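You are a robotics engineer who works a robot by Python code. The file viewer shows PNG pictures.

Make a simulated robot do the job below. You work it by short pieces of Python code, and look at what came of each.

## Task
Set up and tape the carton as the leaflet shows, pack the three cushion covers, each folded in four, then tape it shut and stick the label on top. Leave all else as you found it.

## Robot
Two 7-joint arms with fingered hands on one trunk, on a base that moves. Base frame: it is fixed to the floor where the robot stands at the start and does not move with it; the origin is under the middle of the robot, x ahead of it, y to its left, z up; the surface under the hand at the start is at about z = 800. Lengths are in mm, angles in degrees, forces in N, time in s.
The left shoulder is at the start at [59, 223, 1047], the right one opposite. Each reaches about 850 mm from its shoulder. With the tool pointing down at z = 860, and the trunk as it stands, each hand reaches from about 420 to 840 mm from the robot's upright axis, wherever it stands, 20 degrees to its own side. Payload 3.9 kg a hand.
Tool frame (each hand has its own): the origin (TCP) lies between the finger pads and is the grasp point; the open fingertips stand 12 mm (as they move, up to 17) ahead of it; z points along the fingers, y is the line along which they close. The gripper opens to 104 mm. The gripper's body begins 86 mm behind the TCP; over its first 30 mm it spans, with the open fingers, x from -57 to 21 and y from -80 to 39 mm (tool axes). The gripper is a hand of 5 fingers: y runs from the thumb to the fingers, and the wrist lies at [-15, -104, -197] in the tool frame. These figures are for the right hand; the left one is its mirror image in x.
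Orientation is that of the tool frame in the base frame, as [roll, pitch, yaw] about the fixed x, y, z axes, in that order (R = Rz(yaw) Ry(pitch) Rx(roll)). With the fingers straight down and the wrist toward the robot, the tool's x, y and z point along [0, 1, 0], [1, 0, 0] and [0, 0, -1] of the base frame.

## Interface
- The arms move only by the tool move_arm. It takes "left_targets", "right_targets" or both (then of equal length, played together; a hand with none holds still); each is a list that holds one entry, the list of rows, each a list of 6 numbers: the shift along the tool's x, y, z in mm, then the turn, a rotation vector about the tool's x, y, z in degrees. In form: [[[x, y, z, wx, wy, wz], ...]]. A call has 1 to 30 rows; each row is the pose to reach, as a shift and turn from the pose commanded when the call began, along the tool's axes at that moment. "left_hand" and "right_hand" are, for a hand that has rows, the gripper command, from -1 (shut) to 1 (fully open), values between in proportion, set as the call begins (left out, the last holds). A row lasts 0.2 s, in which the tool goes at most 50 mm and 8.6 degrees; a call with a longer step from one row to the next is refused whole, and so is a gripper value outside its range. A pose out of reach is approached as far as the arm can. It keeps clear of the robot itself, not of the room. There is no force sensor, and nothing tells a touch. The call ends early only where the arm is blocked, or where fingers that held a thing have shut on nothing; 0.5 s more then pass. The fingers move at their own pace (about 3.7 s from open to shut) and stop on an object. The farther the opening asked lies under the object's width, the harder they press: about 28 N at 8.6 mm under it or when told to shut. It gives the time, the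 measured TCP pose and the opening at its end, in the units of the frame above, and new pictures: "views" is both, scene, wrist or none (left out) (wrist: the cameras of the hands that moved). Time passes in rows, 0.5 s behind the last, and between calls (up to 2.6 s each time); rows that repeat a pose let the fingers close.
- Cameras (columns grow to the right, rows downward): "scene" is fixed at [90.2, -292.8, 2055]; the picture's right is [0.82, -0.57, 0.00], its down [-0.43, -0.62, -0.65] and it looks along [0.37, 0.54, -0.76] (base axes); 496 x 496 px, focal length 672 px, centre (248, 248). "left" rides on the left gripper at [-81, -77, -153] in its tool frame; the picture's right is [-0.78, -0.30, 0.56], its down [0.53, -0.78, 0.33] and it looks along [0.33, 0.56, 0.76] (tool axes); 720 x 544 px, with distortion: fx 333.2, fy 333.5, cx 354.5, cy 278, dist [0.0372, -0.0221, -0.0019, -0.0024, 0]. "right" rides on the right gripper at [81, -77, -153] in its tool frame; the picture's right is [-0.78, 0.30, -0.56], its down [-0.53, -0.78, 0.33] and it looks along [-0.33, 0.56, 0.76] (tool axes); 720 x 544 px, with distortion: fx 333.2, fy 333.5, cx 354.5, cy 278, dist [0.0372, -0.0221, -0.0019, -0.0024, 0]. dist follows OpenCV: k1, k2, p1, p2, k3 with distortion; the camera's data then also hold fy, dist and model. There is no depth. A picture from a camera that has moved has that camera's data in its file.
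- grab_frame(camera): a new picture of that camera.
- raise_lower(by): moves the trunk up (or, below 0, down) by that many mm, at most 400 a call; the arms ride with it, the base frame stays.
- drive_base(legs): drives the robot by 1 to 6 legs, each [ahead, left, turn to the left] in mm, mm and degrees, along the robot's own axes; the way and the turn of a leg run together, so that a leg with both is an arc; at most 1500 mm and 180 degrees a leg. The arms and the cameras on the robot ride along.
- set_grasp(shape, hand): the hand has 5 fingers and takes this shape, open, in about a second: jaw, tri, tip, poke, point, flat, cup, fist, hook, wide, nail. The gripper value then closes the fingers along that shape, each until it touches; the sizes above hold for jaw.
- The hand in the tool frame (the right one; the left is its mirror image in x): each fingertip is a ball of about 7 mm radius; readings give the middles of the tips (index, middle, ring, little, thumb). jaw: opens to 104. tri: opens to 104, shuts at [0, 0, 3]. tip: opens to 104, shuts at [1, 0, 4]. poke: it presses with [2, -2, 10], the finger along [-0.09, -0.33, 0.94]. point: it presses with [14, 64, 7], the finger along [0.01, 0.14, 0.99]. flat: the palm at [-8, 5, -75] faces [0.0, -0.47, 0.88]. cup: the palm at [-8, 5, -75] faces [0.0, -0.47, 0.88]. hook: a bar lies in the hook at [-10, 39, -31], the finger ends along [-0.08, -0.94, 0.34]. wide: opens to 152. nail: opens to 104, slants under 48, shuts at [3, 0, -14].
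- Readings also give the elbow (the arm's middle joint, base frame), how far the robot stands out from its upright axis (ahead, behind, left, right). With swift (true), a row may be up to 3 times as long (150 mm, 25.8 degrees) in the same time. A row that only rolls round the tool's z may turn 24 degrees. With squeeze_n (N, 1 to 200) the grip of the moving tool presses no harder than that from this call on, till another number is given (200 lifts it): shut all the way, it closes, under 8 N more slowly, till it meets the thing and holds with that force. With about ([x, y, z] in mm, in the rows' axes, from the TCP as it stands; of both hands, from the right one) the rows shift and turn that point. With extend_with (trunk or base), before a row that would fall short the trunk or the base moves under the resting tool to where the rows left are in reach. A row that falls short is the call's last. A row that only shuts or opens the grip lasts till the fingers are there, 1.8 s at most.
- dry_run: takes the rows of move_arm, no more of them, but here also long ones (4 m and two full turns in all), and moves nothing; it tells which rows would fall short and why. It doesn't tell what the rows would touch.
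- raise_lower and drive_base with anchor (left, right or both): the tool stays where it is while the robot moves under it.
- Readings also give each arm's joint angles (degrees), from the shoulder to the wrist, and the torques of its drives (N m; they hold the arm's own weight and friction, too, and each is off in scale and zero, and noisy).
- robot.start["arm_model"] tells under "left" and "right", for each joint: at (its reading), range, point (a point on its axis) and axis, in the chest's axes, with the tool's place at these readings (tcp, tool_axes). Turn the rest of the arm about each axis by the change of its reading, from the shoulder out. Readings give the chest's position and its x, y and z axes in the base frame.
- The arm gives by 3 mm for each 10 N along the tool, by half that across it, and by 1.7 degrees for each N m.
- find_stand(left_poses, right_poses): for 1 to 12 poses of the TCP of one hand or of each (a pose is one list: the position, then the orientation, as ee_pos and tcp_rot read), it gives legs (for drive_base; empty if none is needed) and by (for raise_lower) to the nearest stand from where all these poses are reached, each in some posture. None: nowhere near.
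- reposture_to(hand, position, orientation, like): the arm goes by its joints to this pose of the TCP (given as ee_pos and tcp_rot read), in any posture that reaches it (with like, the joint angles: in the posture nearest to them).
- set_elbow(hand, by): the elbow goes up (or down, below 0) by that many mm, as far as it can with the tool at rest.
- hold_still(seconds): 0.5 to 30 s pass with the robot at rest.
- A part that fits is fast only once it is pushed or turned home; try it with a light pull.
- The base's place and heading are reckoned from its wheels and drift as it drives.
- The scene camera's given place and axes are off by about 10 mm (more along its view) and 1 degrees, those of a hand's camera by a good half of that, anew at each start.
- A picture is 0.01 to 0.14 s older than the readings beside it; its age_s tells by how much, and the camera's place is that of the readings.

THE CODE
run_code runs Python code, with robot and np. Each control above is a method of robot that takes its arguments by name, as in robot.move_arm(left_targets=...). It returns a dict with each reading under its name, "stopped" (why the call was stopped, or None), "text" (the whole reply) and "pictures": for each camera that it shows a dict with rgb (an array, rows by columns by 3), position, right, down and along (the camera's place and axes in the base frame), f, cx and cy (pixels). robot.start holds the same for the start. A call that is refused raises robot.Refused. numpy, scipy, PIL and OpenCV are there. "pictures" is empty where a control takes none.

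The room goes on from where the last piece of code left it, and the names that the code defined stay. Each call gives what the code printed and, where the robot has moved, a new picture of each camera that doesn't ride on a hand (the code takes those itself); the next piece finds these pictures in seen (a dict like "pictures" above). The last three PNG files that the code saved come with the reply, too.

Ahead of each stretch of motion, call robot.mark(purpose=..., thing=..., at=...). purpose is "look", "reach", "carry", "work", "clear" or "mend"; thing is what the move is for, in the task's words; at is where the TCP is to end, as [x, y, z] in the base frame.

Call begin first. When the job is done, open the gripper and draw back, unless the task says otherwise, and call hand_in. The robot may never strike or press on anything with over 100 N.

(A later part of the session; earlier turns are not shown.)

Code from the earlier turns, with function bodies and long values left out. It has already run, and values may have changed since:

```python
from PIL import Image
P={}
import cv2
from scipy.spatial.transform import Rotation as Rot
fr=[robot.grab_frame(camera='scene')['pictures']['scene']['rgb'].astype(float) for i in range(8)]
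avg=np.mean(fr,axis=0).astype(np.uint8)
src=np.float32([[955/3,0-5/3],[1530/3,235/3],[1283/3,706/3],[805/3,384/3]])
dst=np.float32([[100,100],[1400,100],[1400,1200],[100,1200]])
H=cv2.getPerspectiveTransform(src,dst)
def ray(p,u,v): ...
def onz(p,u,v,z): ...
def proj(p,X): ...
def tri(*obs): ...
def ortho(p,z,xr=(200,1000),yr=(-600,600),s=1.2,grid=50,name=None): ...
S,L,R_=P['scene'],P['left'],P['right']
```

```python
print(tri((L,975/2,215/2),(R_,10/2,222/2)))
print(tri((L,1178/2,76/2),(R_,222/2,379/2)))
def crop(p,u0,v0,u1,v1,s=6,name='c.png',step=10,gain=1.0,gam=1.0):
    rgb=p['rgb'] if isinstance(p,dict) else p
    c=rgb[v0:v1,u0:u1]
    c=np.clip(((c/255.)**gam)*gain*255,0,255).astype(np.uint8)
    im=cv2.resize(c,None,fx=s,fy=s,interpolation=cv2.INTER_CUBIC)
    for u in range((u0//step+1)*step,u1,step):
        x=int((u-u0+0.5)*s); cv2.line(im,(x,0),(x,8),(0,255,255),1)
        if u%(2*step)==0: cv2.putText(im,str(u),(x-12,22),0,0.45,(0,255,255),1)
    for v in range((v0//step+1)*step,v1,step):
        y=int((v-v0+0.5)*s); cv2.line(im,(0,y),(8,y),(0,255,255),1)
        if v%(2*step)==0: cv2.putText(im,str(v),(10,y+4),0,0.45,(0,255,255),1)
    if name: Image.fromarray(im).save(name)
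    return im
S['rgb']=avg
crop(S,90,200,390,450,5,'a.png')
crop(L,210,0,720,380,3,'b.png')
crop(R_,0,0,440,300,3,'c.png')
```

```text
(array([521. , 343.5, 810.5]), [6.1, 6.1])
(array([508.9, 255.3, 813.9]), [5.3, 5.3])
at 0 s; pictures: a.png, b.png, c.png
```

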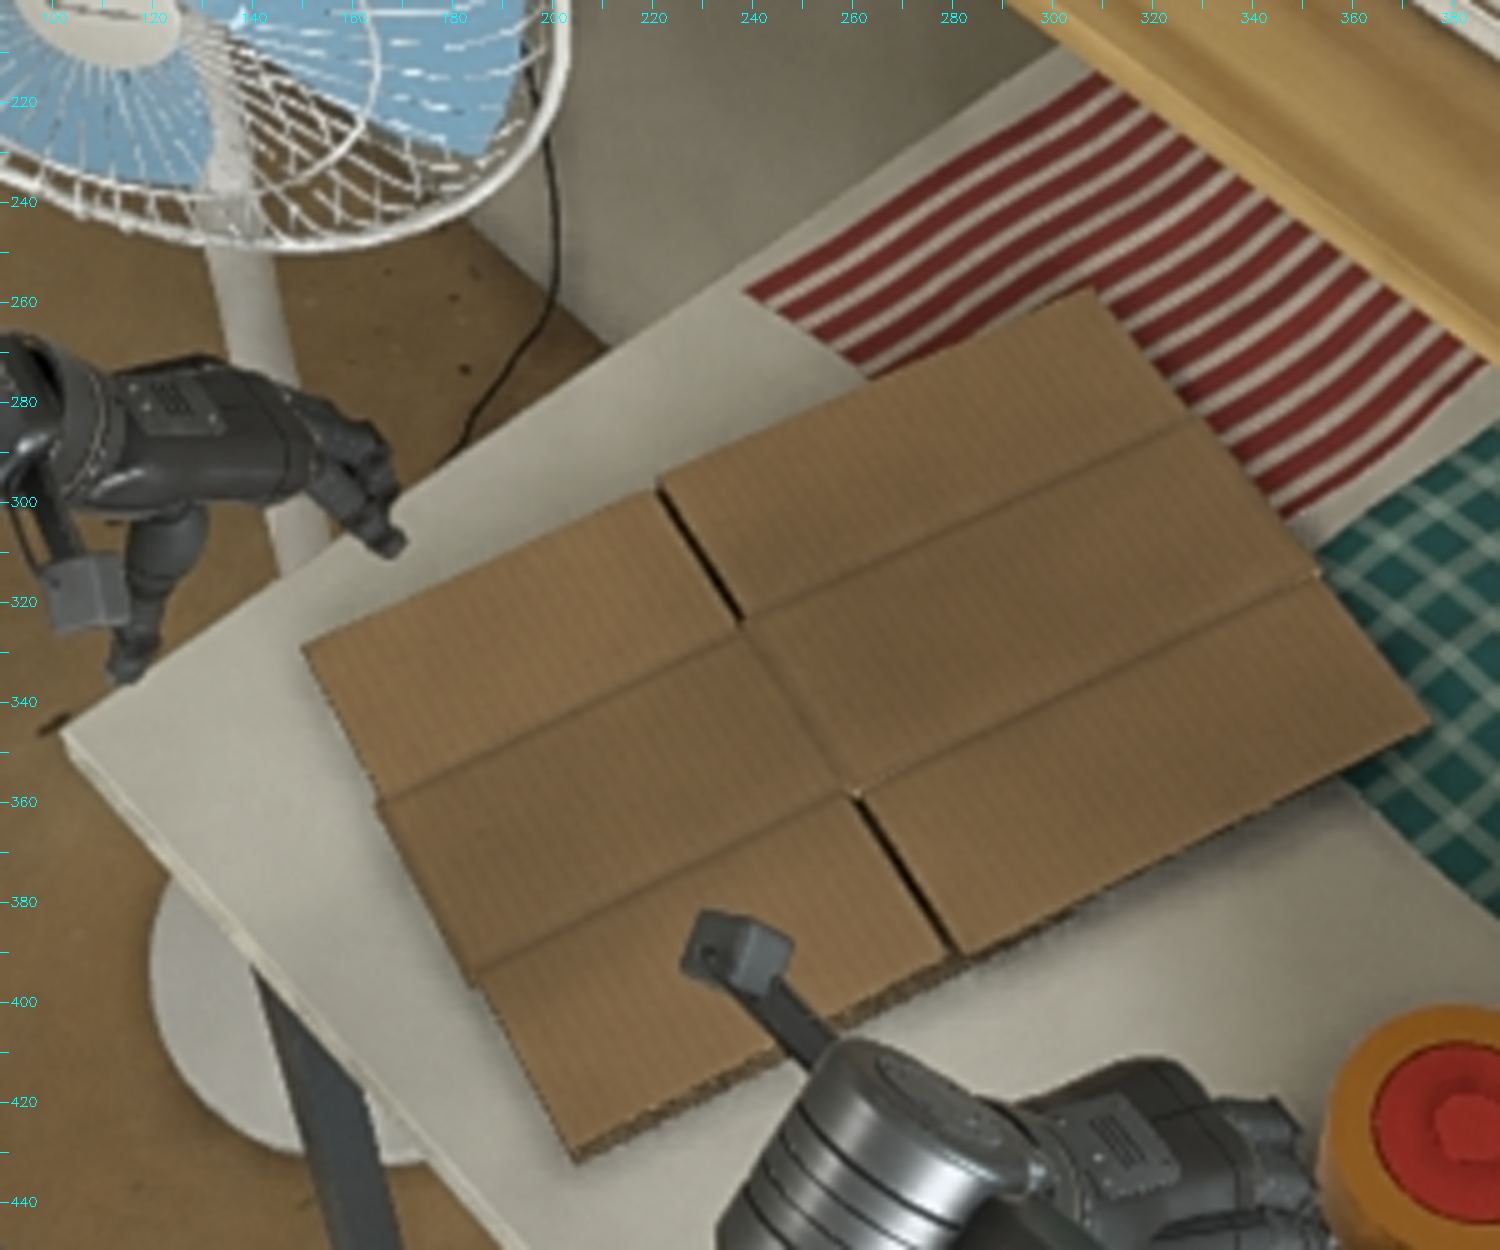

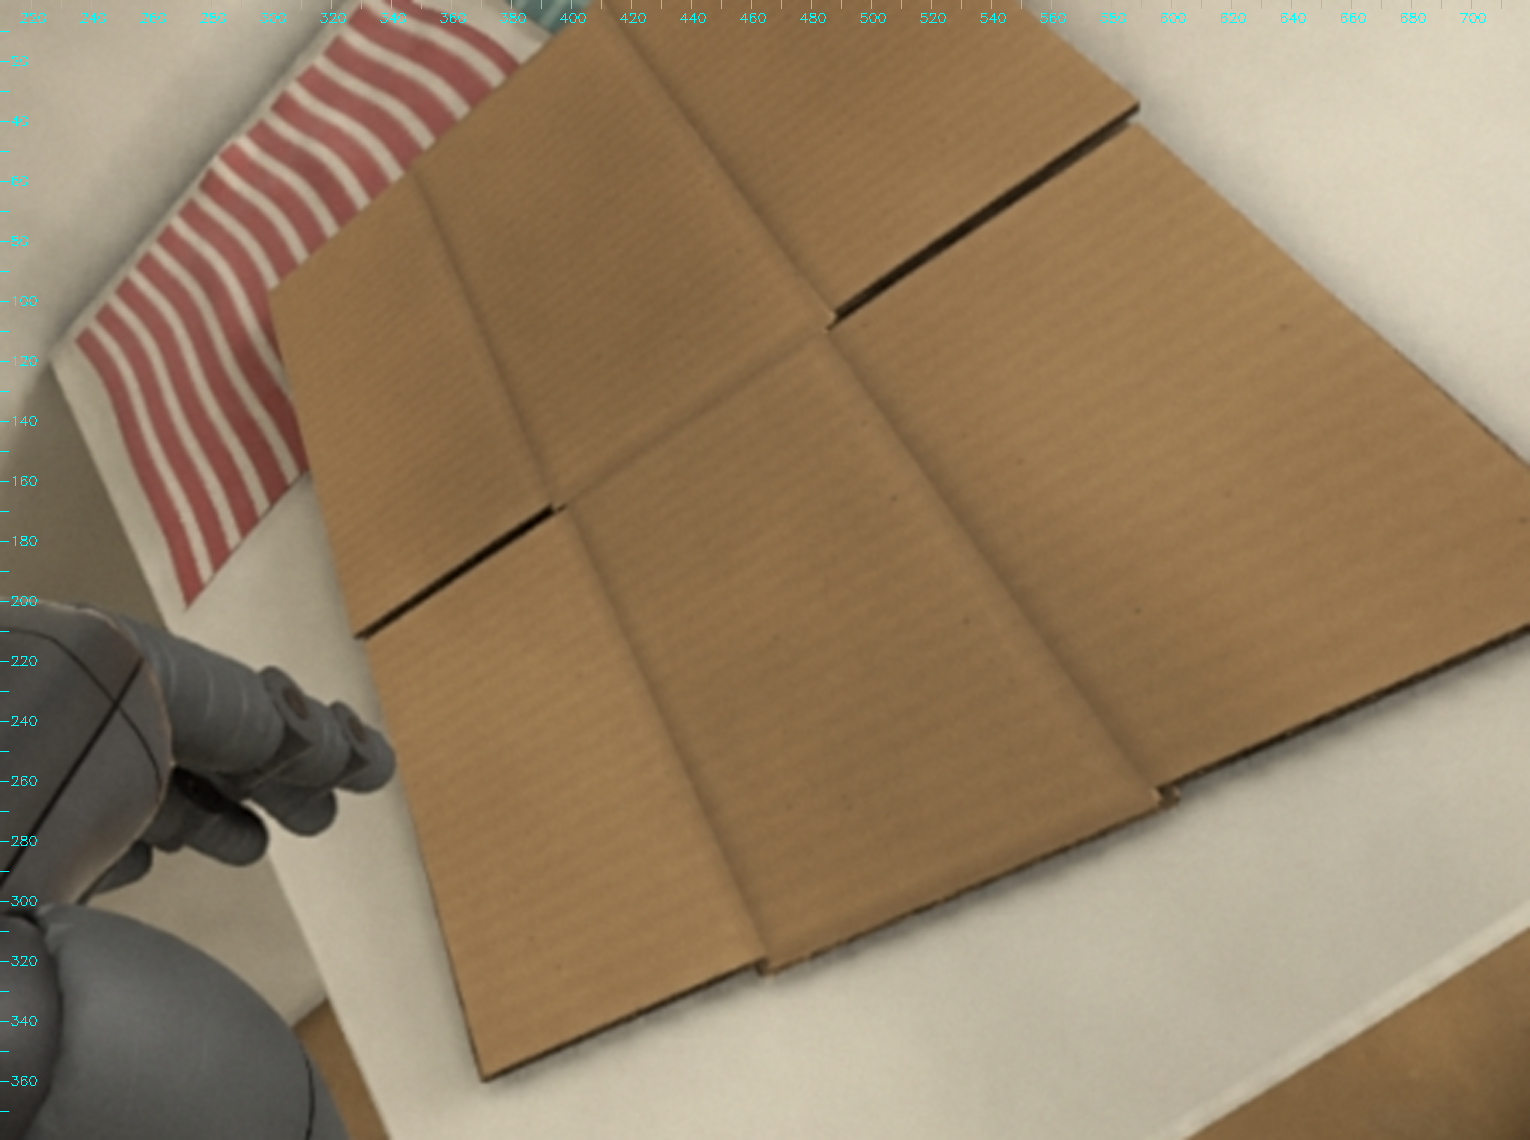

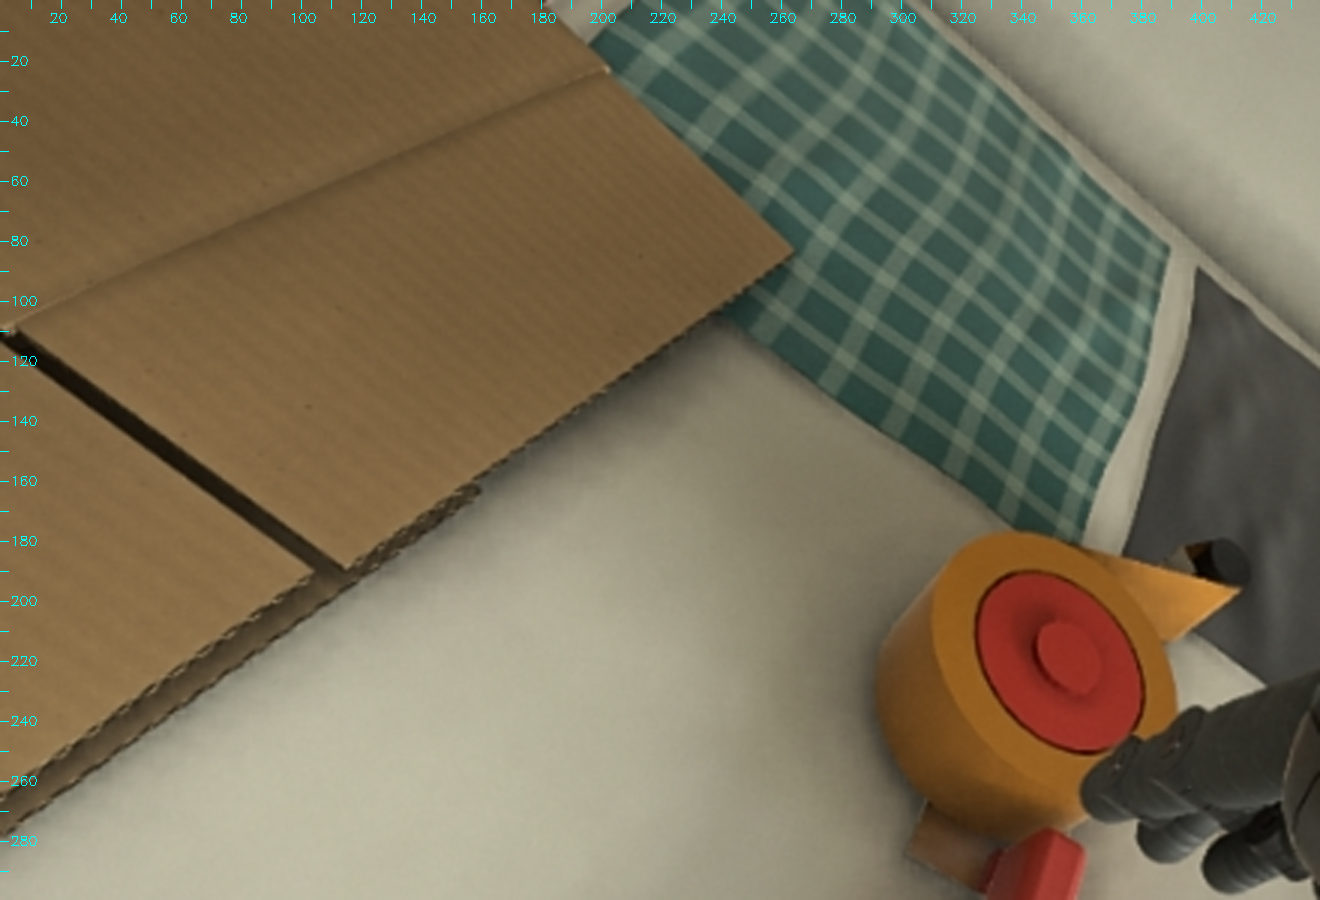

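```python
from scipy.optimize import least_squares
def Rm(rpy): return Rot.from_euler('xyz',rpy,degrees=True).as_matrix()
st=robot.start
def cs(X,Y,u0=90,v0=200,s=5): return (u0+X/s-.5,v0+Y/s-.5)
cl=lambda X,Y: cs(X,Y,210,0,3)
cr=lambda X,Y: cs(X,Y,0,0,3)
c2=lambda X,Y: cs(X,Y,0,0,2)
c3=cr
RAW={'S':S,'L':L,'R':R_}
CAMK={'S':'scene','L':'left','R':'right'}
OBS={'A':{'S':cs(302,648),'L':cl(484,1076)},
'B':{'S':cs(376,803),'L':cl(768,972)},
'C':{'S':cs(472,985),'L':cl(1162,803)},
'D':{'S':cs(657,482),'L':cl(354,634)},
'E':{'S':cs(741,622),'L':cl(555,510)},
'F':{'S':cs(856,793),'L':cl(834,318),'R':cr(12,332)},
'G':{'S':cs(965,955),'L':cl(1138,102),'R':cr(346,568)},
'H':{'S':cs(1092,287),'L':cl(268,294)},
'I':{'S':cs(1432,721),'R':cr(795,252)},
'J':{'S':cs(1317,575),'R':cr(607,70)},
'K':{'S':cs(743,291),'L':cl(187,608)},
'T':{'S':cs(62,733),'L':c2(788,1003)},
'hub':{'S':c3(1155,1277),'R':cr(1068,657)},
}
def tipsw(st,h): return np.array(st[h+'_ee_pos'])+np.array(st[h+'_fingertips'])@Rm(st[h+'_tcp_rot']).T
tl=tipsw(st,'left'); tr=tipsw(st,'right')
KN=[('L',tl[0],cl(365,762),2),('L',tl[1],cl(307,808),2),('L',tl[2],cl(240,838),2),('L',tl[4],c2(783,922),3),
('R',tr[0],cr(1110,792),2),('R',tr[1],cr(1167,833),2),('R',tr[2],cr(1232,863),2),('R',tr[4],c2(620,933),3),
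('S',tl[0],cs(390,540),1),('S',tl[4],cs(128,665),1)]
for k,X,uv,w in KN: print(k,proj(RAW[k],X).round(1),np.round(uv,1))
def fix(p,c):
    q=dict(p); M=np.stack([p['right'],p['down'],p['along']],1)
    M=Rot.from_matrix(M).as_matrix()
    q['position']=np.array(p['position'])+M@c[:3]
    M2=M@Rot.from_rotvec(np.radians(c[3:])).as_matrix()
    q['right'],q['down'],q['along']=M2.T
    return q
def bundle():
    names=list(OBS)
    X0=np.array([tri(*[(RAW[k],*uv) for k,uv in OBS[n].items()])[0] for n in names])
    def res(x):
        C={'scene':x[:6],'left':x[6:12],'right':x[12:18]}; X=x[18:].reshape(-1,3)
        cams={k:fix(RAW[k],C[CAMK[k]]) for k in RAW}
        r=[C['scene']/[10,10,15,1,1,1],C['left']/[4,4,6,.6,.6,.6],C['right']/[4,4,6,.6,.6,.6]]
        for n,Xi in zip(names,X):
            for k,uv in OBS[n].items(): r.append((proj(cams[k],Xi)[0]-uv)/(0.5 if CAMK[k]=='scene' else 0.9))
        for k,Xi,uv,w in KN: r.append((proj(cams[k],Xi)[0]-uv)/w)
        return np.concatenate(r)
    s=least_squares(res,np.r_[np.zeros(18),X0.ravel()],loss='soft_l1',f_scale=2)
    cov=np.linalg.inv(s.jac.T@s.jac); sd=np.sqrt(np.diag(cov))
    CAL={'scene':s.x[:6],'left':s.x[6:12],'right':s.x[12:18]}
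    print({k:v.round(2) for k,v in CAL.items()},s.cost)
    PT=dict(zip(names,s.x[18:].reshape(-1,3)))
    for i,n in enumerate(names): print(n,PT[n].round(1),sd[18+3*i:21+3*i].round(1))
    return CAL,PT
CAL,PT=bundle()
```

```text
L [[337.2 258.8]] [331.2 253.5]
L [[319.5 271.9]] [311.8 268.8]
L [[296.4 282.3]] [289.5 278.8]
L [[395.8 454.8]] [391.  460.5]
R [[371.6 256.6]] [369.5 263.5]
R [[389.8 270.9]] [388.5 277.2]
R [[411.4 283.1]] [410.2 287.2]
R [[312.9 453.1]] [309.5 466. ]
S [[151. 305.]] [167.5 307.5]
S [[ 98.5 329.9]] [115.1 332.5]
{'scene': array([-6.2 ,  5.72, -7.46,  0.49, -0.99,  0.39]), 'left': array([ 0.81,  0.58,  6.51, -0.46,  0.86,  0.07]), 'right': array([ 1.94, -2.22,  1.43,  0.56, -0.2 ,  0.36])} 8.525360794901069
A [363.  552.9 805.4] [2.7 3.9 6.9]
B [350.4 464.4 802. ] [1.8 1.9 4.4]
C [341.5 366.7 798.2] [1.6 1.6 3.7]
D [541.7 535.6 813.8] [3.4 2.9 4.3]
E [530.6 448.  811.1] [3.  2.1 3.9]
F [522.3 345.2 809.6] [2.6 1.9 3.6]
G [514.2 255.1 810.7] [2.6 1.7 4. ]
H [779.7 514.  811.7] [5.6 3.6 5.2]
I [749.4 231.2 811. ] [5.3 2.1 5.4]
J [758.  319.8 812.8] [5.6 2.5 5.8]
K [644.7 618.9 799.5] [4.6 4.2 5.2]
T [256.8 588.6 782.8] [ 1.8  6.7 10.7]
hub [617.8  64.2 851.4] [3.9 2.3 4.2]
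at 0 s; pictures: none, as the robot has not moved
```

```python
Sf,Lf,Rf=[fix(RAW[k],CAL[CAMK[k]]) for k in 'SLR']
ortho(Sf,799,xr=(150,1050),yr=(-400,800),name='a.png')
ortho(Rf,799,xr=(150,1050),yr=(-600,600),name='b.png')
crop(R_,280,150,560,544,3,'c.png',gam=0.7)
for n in PT: pass
print(np.linalg.norm(PT['B']-PT['C']),np.linalg.norm(PT['E']-PT['F']),np.linalg.norm(PT['A']-PT['H']),np.linalg.norm(PT['D']-PT['H']),np.linalg.norm(PT['G']-PT['I']),np.linalg.norm(PT['H']-PT['I']),np.linalg.norm(PT['D']-PT['G']))
# shelf
for uv in [(693,462),(697,445),(803,385),(1488,1020),(1488,1055),(1283,706)]:
    print([onz(Sf,*c3(*uv),z).round(0) for z in (1000,1100,1200,1300)])
for uv in [(1318,0),(1440,225),(1410,0),(1440,130),(1352,432)]:
    print([onz(Rf,*c2(*uv),z).round(0) for z in (1000,1100,1200,1300)], ray(Rf,*c2(*uv)))
```

```text
98.19058711459645 103.15215541418566 418.4718477866877 238.96449066182362 236.38996181529498 284.4418552826705 281.81968103515146
[array([ 721.,  756., 1000.]), array([ 660.,  657., 1100.]), array([ 600.,  557., 1200.]), array([ 539.,  457., 1300.])]
[array([ 735.,  772., 1000.]), array([ 673.,  671., 1100.]), array([ 611.,  570., 1200.]), array([ 549.,  468., 1300.])]
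[array([ 848.,  785., 1000.]), array([ 776.,  682., 1100.]), array([ 703.,  580., 1200.]), array([ 630.,  478., 1300.])]
[array([ 836.,   32., 1000.]), array([7.64e+02, 1.00e+00, 1.10e+03]), array([ 693.,  -30., 1200.]), array([ 621.,  -61., 1300.])]
[array([ 816.,   15., 1000.]), array([ 747.,  -15., 1100.]), array([ 677.,  -44., 1200.]), array([ 607.,  -74., 1300.])]
[array([ 918.,  296., 1000.]), array([ 839.,  240., 1100.]), array([ 759.,  184., 1200.]), array([ 680.,  128., 1300.])]
[array([-6084.,  2763.,  1000.]), array([-376.,  449., 1100.]), array([ 5331., -1865.,  1200.]), array([11039., -4179.,  1300.])] (array([ 355.89445832,  151.90834283, 1112.8255268 ]), array([ 0.92660405, -0.37568785,  0.01623506]))
[array([-11836.,   8999.,   1000.]), array([-1030.,  1158.,  1100.]), array([ 9776., -6684.,  1200.]), array([ 20583., -14525.,   1300.])] (array([ 355.89445832,  151.90834283, 1112.8255268 ]), array([ 0.80935068, -0.58727794,  0.00748962]))
[array([-1170.,   862.,  1000.]), array([ 182.,  233., 1100.]), array([1535., -397., 1200.]), array([ 2887., -1027.,  1300.])] (array([ 355.89445832,  151.90834283, 1112.8255268 ]), array([ 0.90449055, -0.42121691,  0.06688172]))
[array([-2067.,  1637.,  1000.]), array([  80.,  321., 1100.]), array([2228., -996., 1200.]), array([ 4375., -2312.,  1300.])] (array([ 355.89445832,  151.90834283, 1112.8255268 ]), array([ 0.85186361, -0.52225907,  0.03967176]))
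[array([1005., -491., 1000.]), array([ 430.,   79., 1100.]), array([-146.,  649., 1200.]), array([-722., 1218., 1300.])] (array([ 355.89445832,  151.90834283, 1112.8255268 ]), array([ 0.70541088, -0.69812603, -0.12253789]))
at 0 s; pictures: a.png, b.png, c.png
```

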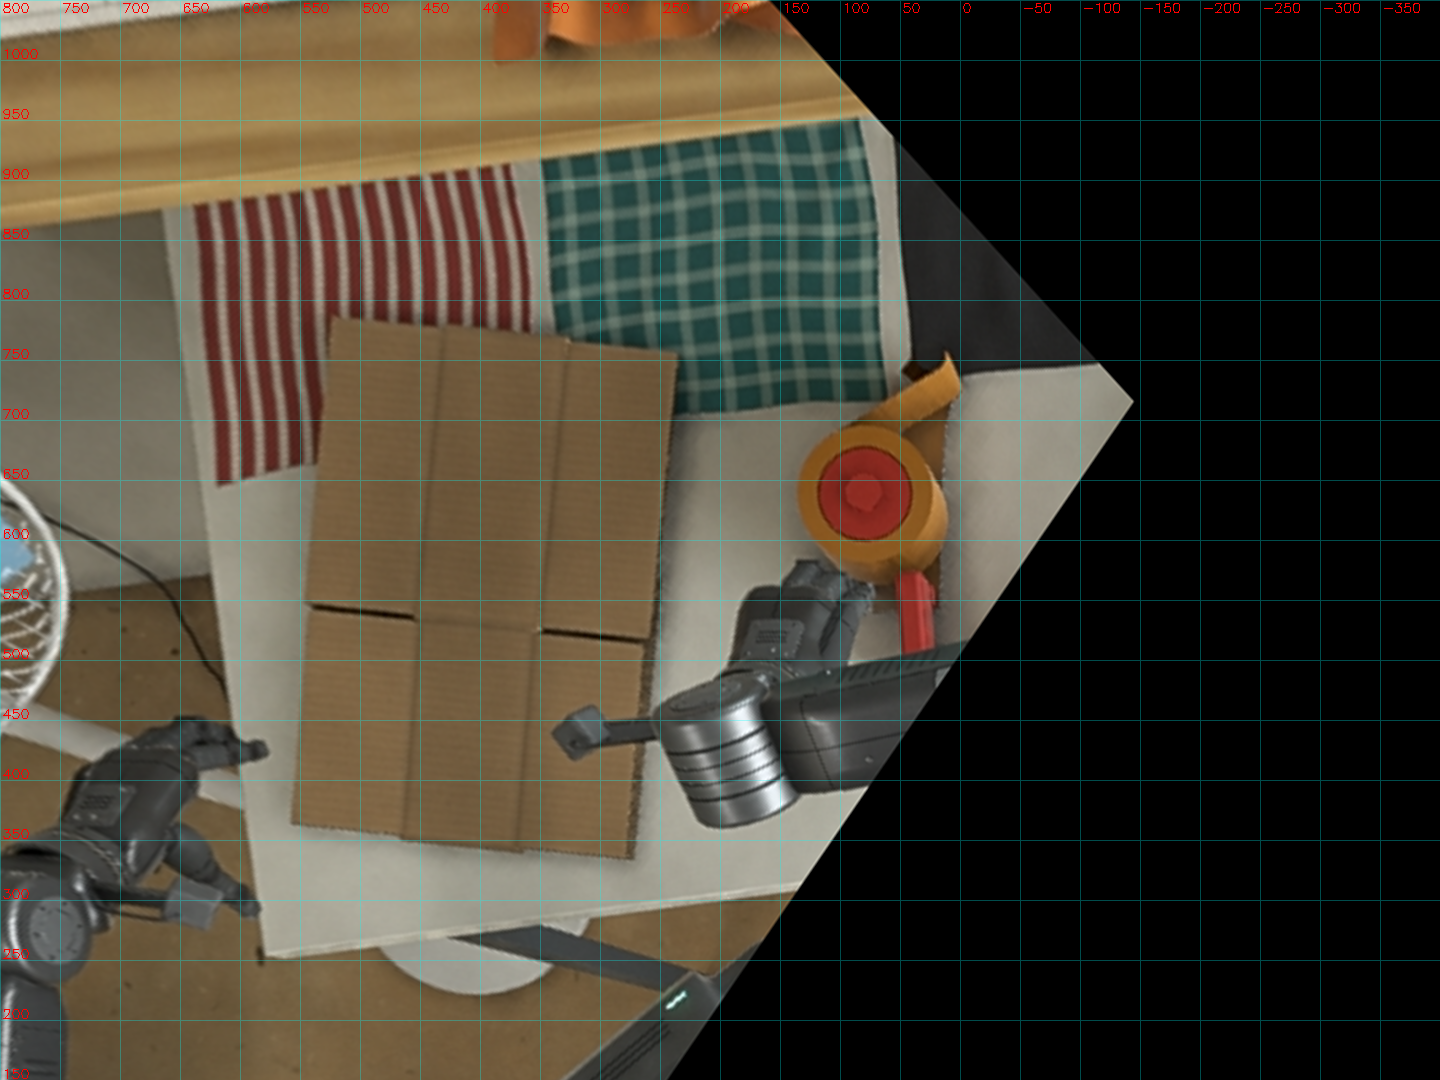

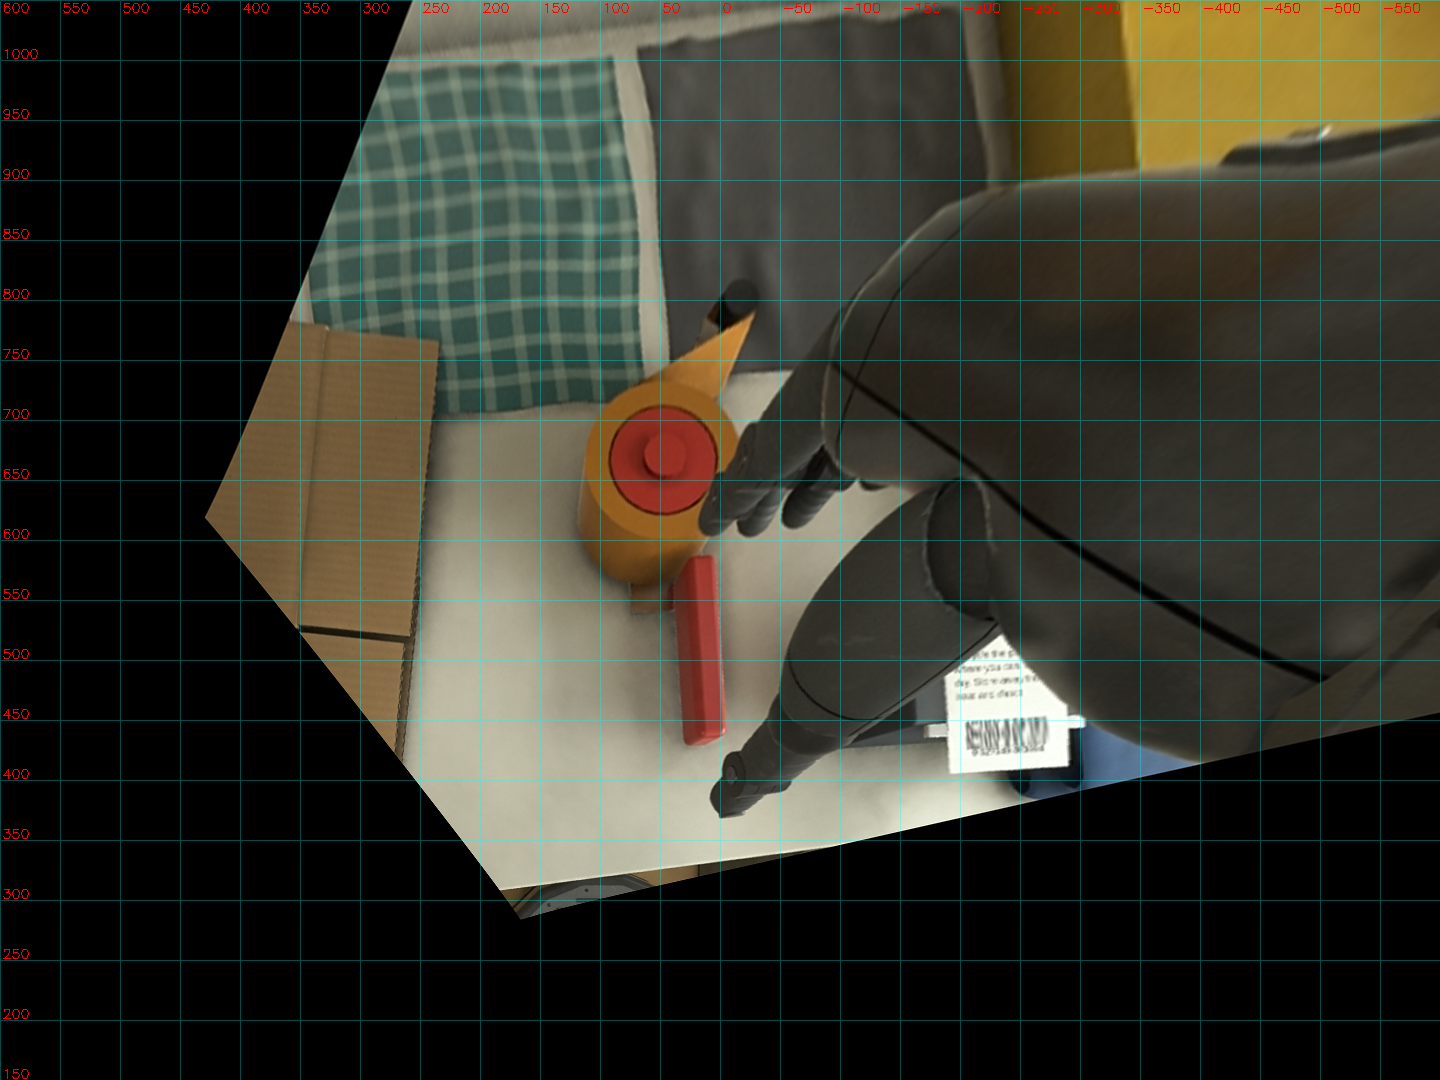

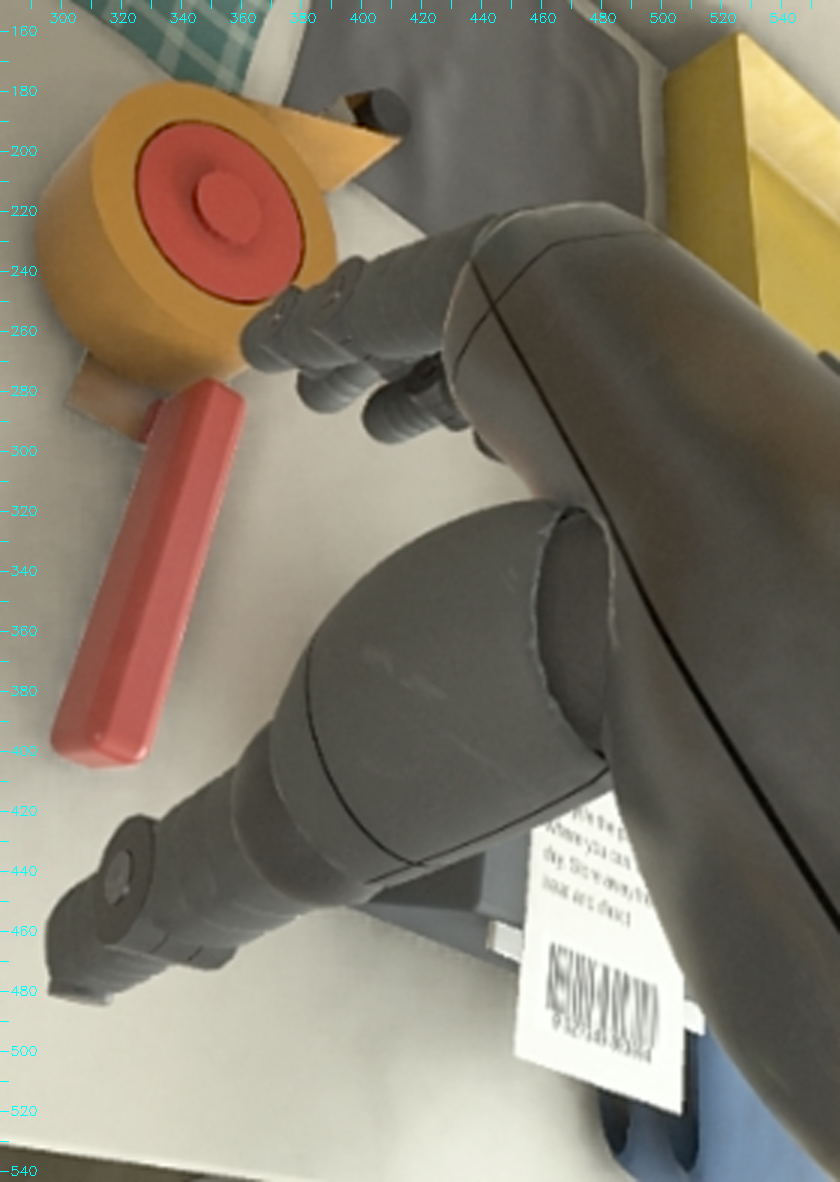

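```python
import time
AM=robot.start['arm_model']
def fk(h,q,chest=None,allp=False):
    m=AM[h]; R=np.eye(3); t=np.zeros(3); pts=[];axs=[]
    for i in range(7):
        a=np.array(m['axis'][i]);a/=np.linalg.norm(a); p=np.array(m['point'][i])
        pts.append(R@p+t); axs.append(R@a)
        Ri=Rot.from_rotvec(a*np.radians(q[i]-m['at'][i])).as_matrix()
        t=t+R@(p-Ri@p); R=R@Ri
    P_=R@np.array(m['tcp'])+t; Rt=R@Rot.from_matrix(np.array(m['tool_axes']).T).as_matrix()
    pts=np.array(pts);axs=np.array(axs)
    if chest is not None:
        c,Rc=chest; P_=c+Rc@P_; Rt=Rc@Rt; pts=pts@Rc.T+c; axs=axs@Rc.T
    return (P_,Rt,pts,axs) if allp else (P_,Rt)
def chest_of(r): return np.array(r['chest position']),Rot.from_matrix(np.array(r['chest axes']).T).as_matrix()
for h in('left','right'):
    a=fk(h,st[h+'_joint angles'],chest_of(st),True); print(a[0].round(1),a[2].round(0))
# fan
for d in (1400,1500,1600,1700):
    out=[]
    for uv in [(328,602),(88,470),(610,620),(270,342),(450,748)]:
        o,dd=ray(Sf,*c3(*uv)); out.append((o+dd*d).round(0))
    print(d,out)
print('fan base',[onz(Sf,*c3(*uv),30).round(0) for uv in [(360,1190),(510,1297),(440,900)]])
print('leg',[onz(Sf,*c3(*uv),760).round(0) for uv in [(425,1185),(488,1250)]])
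for uv in [(0,700),(145,625),(550,735),(630,805)]: print('wall foot',onz(Sf,*c3(*uv),0).round(0))
print(tri((Sf,*c3(553,690)),(Lf,*c2(310,455))))
for uv in [(0,265),(340,440)]: print(ray(Lf,*c2(*uv)))
crop(R_,0,130,200,290,7,'a.png',gam=0.7)
crop(L,440,190,720,340,5,'b.png',gam=0.8)
```

```text
[331.8 502.9 926.7] [[  59.  154. 1047.]
 [  59.  223. 1047.]
 [  13.  307. 1069.]
 [ -76.  513. 1121.]
 [  22.  528. 1125.]
 [ 227.  518. 1124.]
 [ 260.  518. 1080.]]
[429.2  69.5 959.6] [[  59. -154. 1047.]
 [  59. -223. 1047.]
 [ 148. -236. 1086.]
 [ 360. -246. 1177.]
 [ 361. -147. 1176.]
 [ 325.   54. 1157.]
 [ 358.   54. 1113.]]
1400 [array([ 380.,  680., 1099.]), array([ 276.,  787., 1193.]), array([ 541.,  581., 1069.]), array([ 415.,  786., 1235.]), array([ 410.,  583., 1019.])]
1500 [array([ 401.,  749., 1031.]), array([ 290.,  864., 1131.]), array([574., 644., 999.]), array([ 439.,  863., 1176.]), array([433., 646., 945.])]
1600 [array([422., 819., 963.]), array([ 304.,  942., 1069.]), array([607., 707., 928.]), array([ 463.,  940., 1118.]), array([457., 709., 871.])]
1700 [array([444., 889., 894.]), array([ 318., 1019., 1007.]), array([640., 770., 858.]), array([ 487., 1018., 1059.]), array([480., 772., 797.])]
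fan base [array([322., 897.,  30.]), array([397., 688.,  30.]), array([ 591., 1205.,   30.])]
leg [array([275., 444., 760.]), array([288., 373., 760.])]
wall foot [ 259. 1890.    0.]
wall foot [ 485. 1911.    0.]
wall foot [ 857. 1391.    0.]
wall foot [ 881. 1222.    0.]
(array([524.8, 650.9, 946.3]), [1.1, 1.1])
(array([ 258.53942662,  426.65766924, 1071.81002773]), array([ 0.79528741,  0.6048712 , -0.04060504]))
(array([ 258.53942662,  426.65766924, 1071.81002773]), array([ 0.7358465 ,  0.57318658, -0.36053719]))
at 0 s; pictures: a.png, b.png
```

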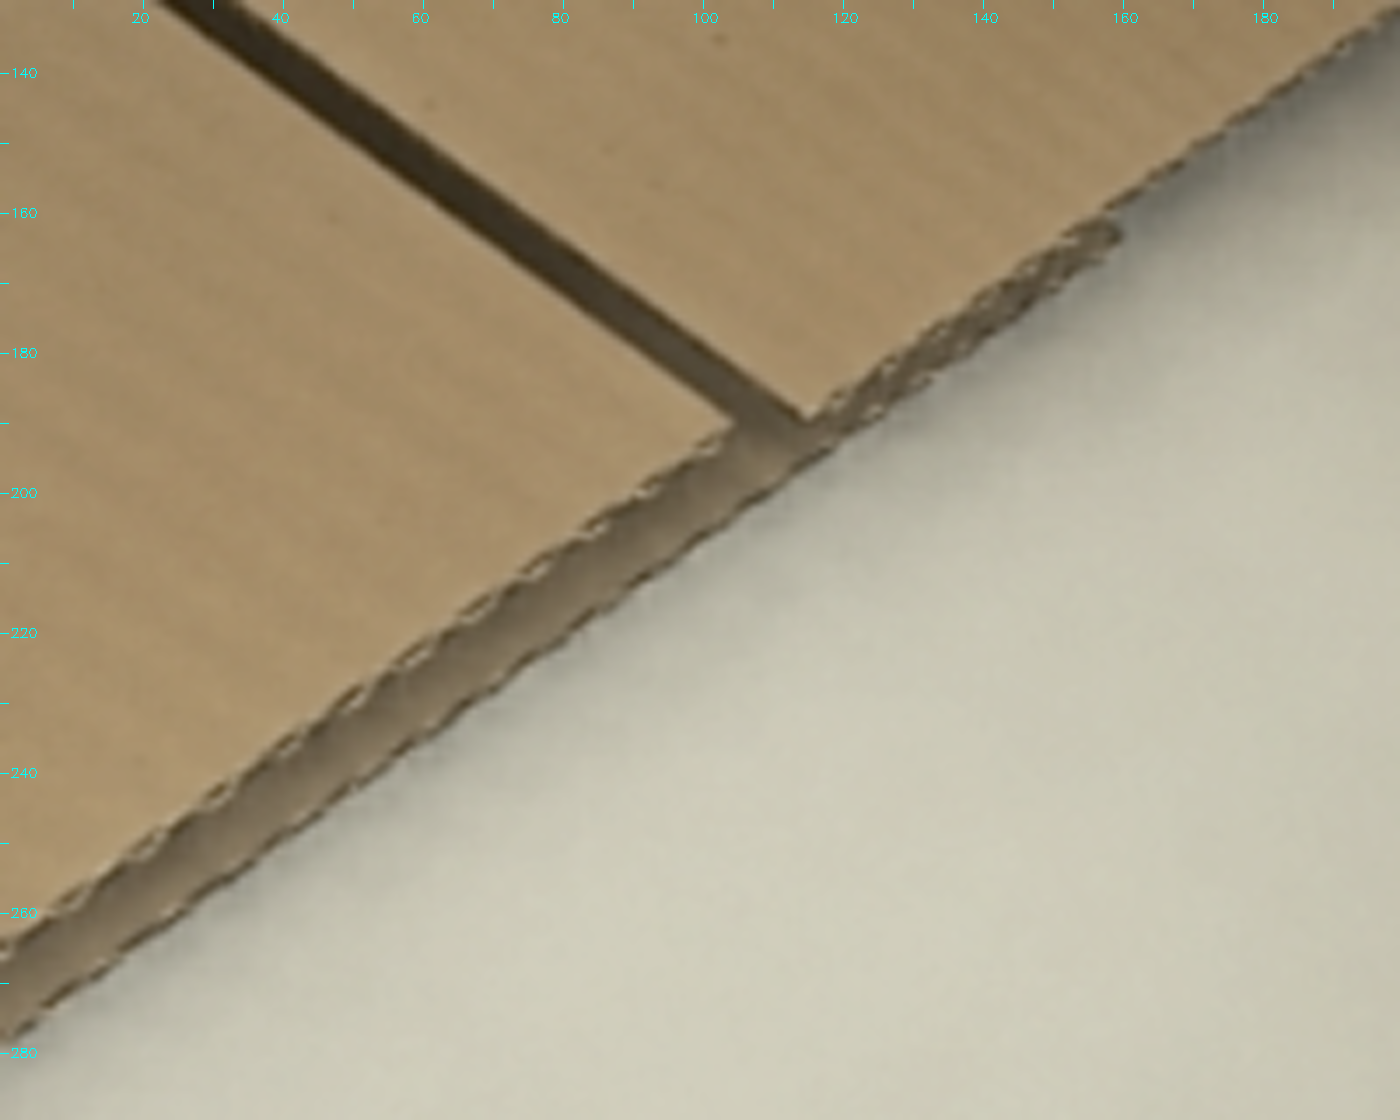

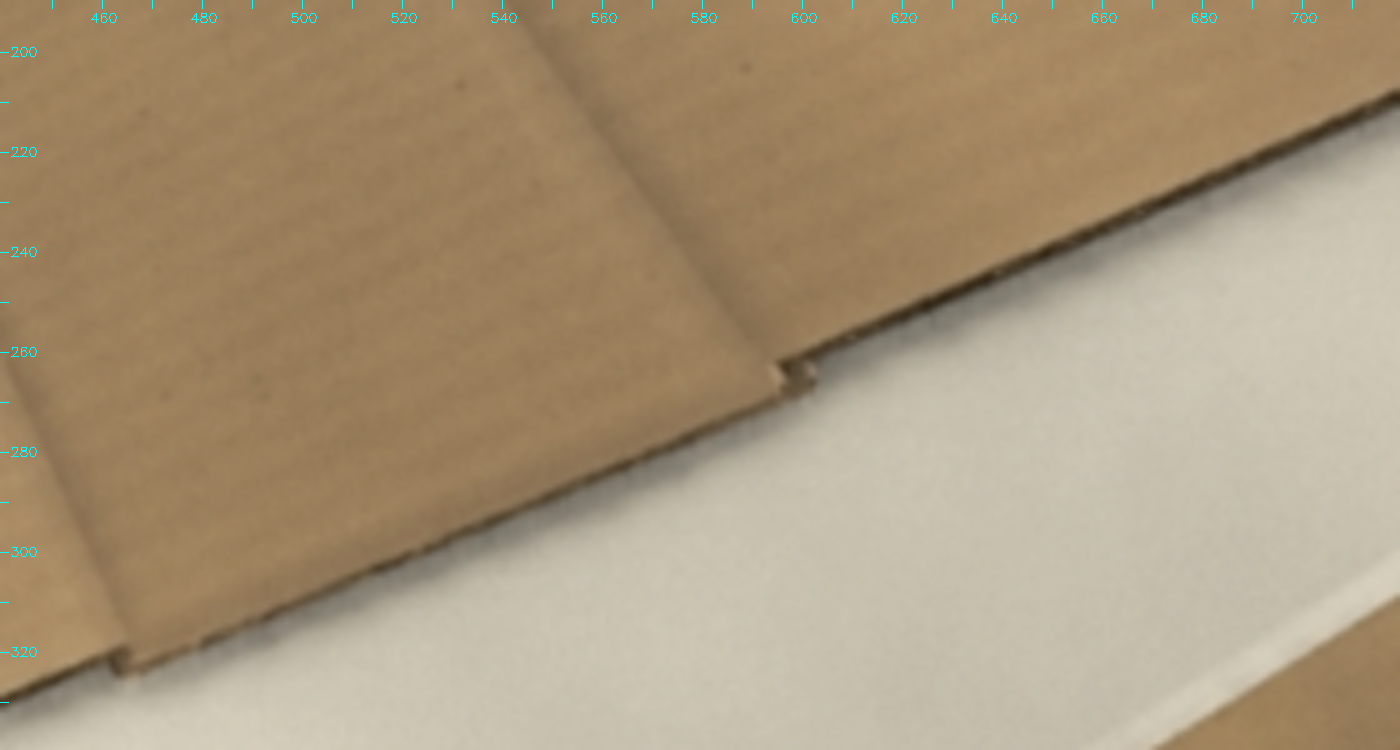

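```python
crop(S,335,385,465,496,10,'a.png',gam=0.7,step=5)
fr=[robot.grab_frame(camera='right')['pictures']['right']['rgb'].astype(float) for i in range(6)]
R_['rgb']=np.mean(fr,axis=0).astype(np.uint8)
crop(R_,340,160,440,240,12,'b.png',gam=0.6,step=5)
# fan rim circle fit
rimS=[c3(*p) for p in [(88,470),(110,400),(170,355),(270,342),(400,372),(500,430),(575,520),(608,610),(590,685),(530,735),(440,748),(330,730),(220,675),(140,600),(100,530)]]
rimL=[c2(*p) for p in [(0,266),(100,297),(200,340),(280,392),(338,440)]]
def circ(x,n=720):
    c=x[:3];nn=np.array([np.cos(x[3])*np.cos(x[4]),np.sin(x[3])*np.cos(x[4]),np.sin(x[4])]);a=np.cross(nn,[0,0,1]);a/=np.linalg.norm(a);b=np.cross(nn,a)
    t=np.linspace(0,2*np.pi,n)[:,None];return c+x[5]*(a*np.cos(t)+b*np.sin(t))
def rs(x):
    C=circ(x,4000);r=[]
    for p,pts in((Sf,rimS),(Lf,rimL)):
        for uv in pts:
            o,d=ray(p,*uv); r.append(np.linalg.norm(np.cross(C-o,d),axis=1).min())
    return r
s=least_squares(rs,[430,750,1030,np.radians(-130),0.1,180],diff_step=1e-3);print(s.x.round(2),np.degrees(s.x[3:5]),np.round(s.fun,1))
FAN=s.x;print(circ(s.x,13).round(0))
```

```text
[ 4.4270e+02  8.1512e+02  9.9462e+02 -2.4000e+00  1.0000e-02  2.0767e+02] [-137.57598532    0.39832162] [0.2 0.4 0.3 0.8 0.5 1.8 1.5 0.1 0.3 1.2 1.5 0.3 0.3 0.1 0.3 0.3 0.3 0.5
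 0.5 0.1]
[[ 303.  968.  995.]
 [ 321.  947.  891.]
 [ 372.  891.  815.]
 [ 442.  814.  787.]
 [ 512.  738.  815.]
 [ 563.  682.  891.]
 [ 583.  662.  995.]
 [ 565.  683. 1098.]
 [ 514.  739. 1174.]
 [ 444.  816. 1202.]
 [ 374.  893. 1174.]
 [ 322.  948. 1098.]
 [ 303.  968.  995.]]
at 0 s; pictures: a.png, b.png
```

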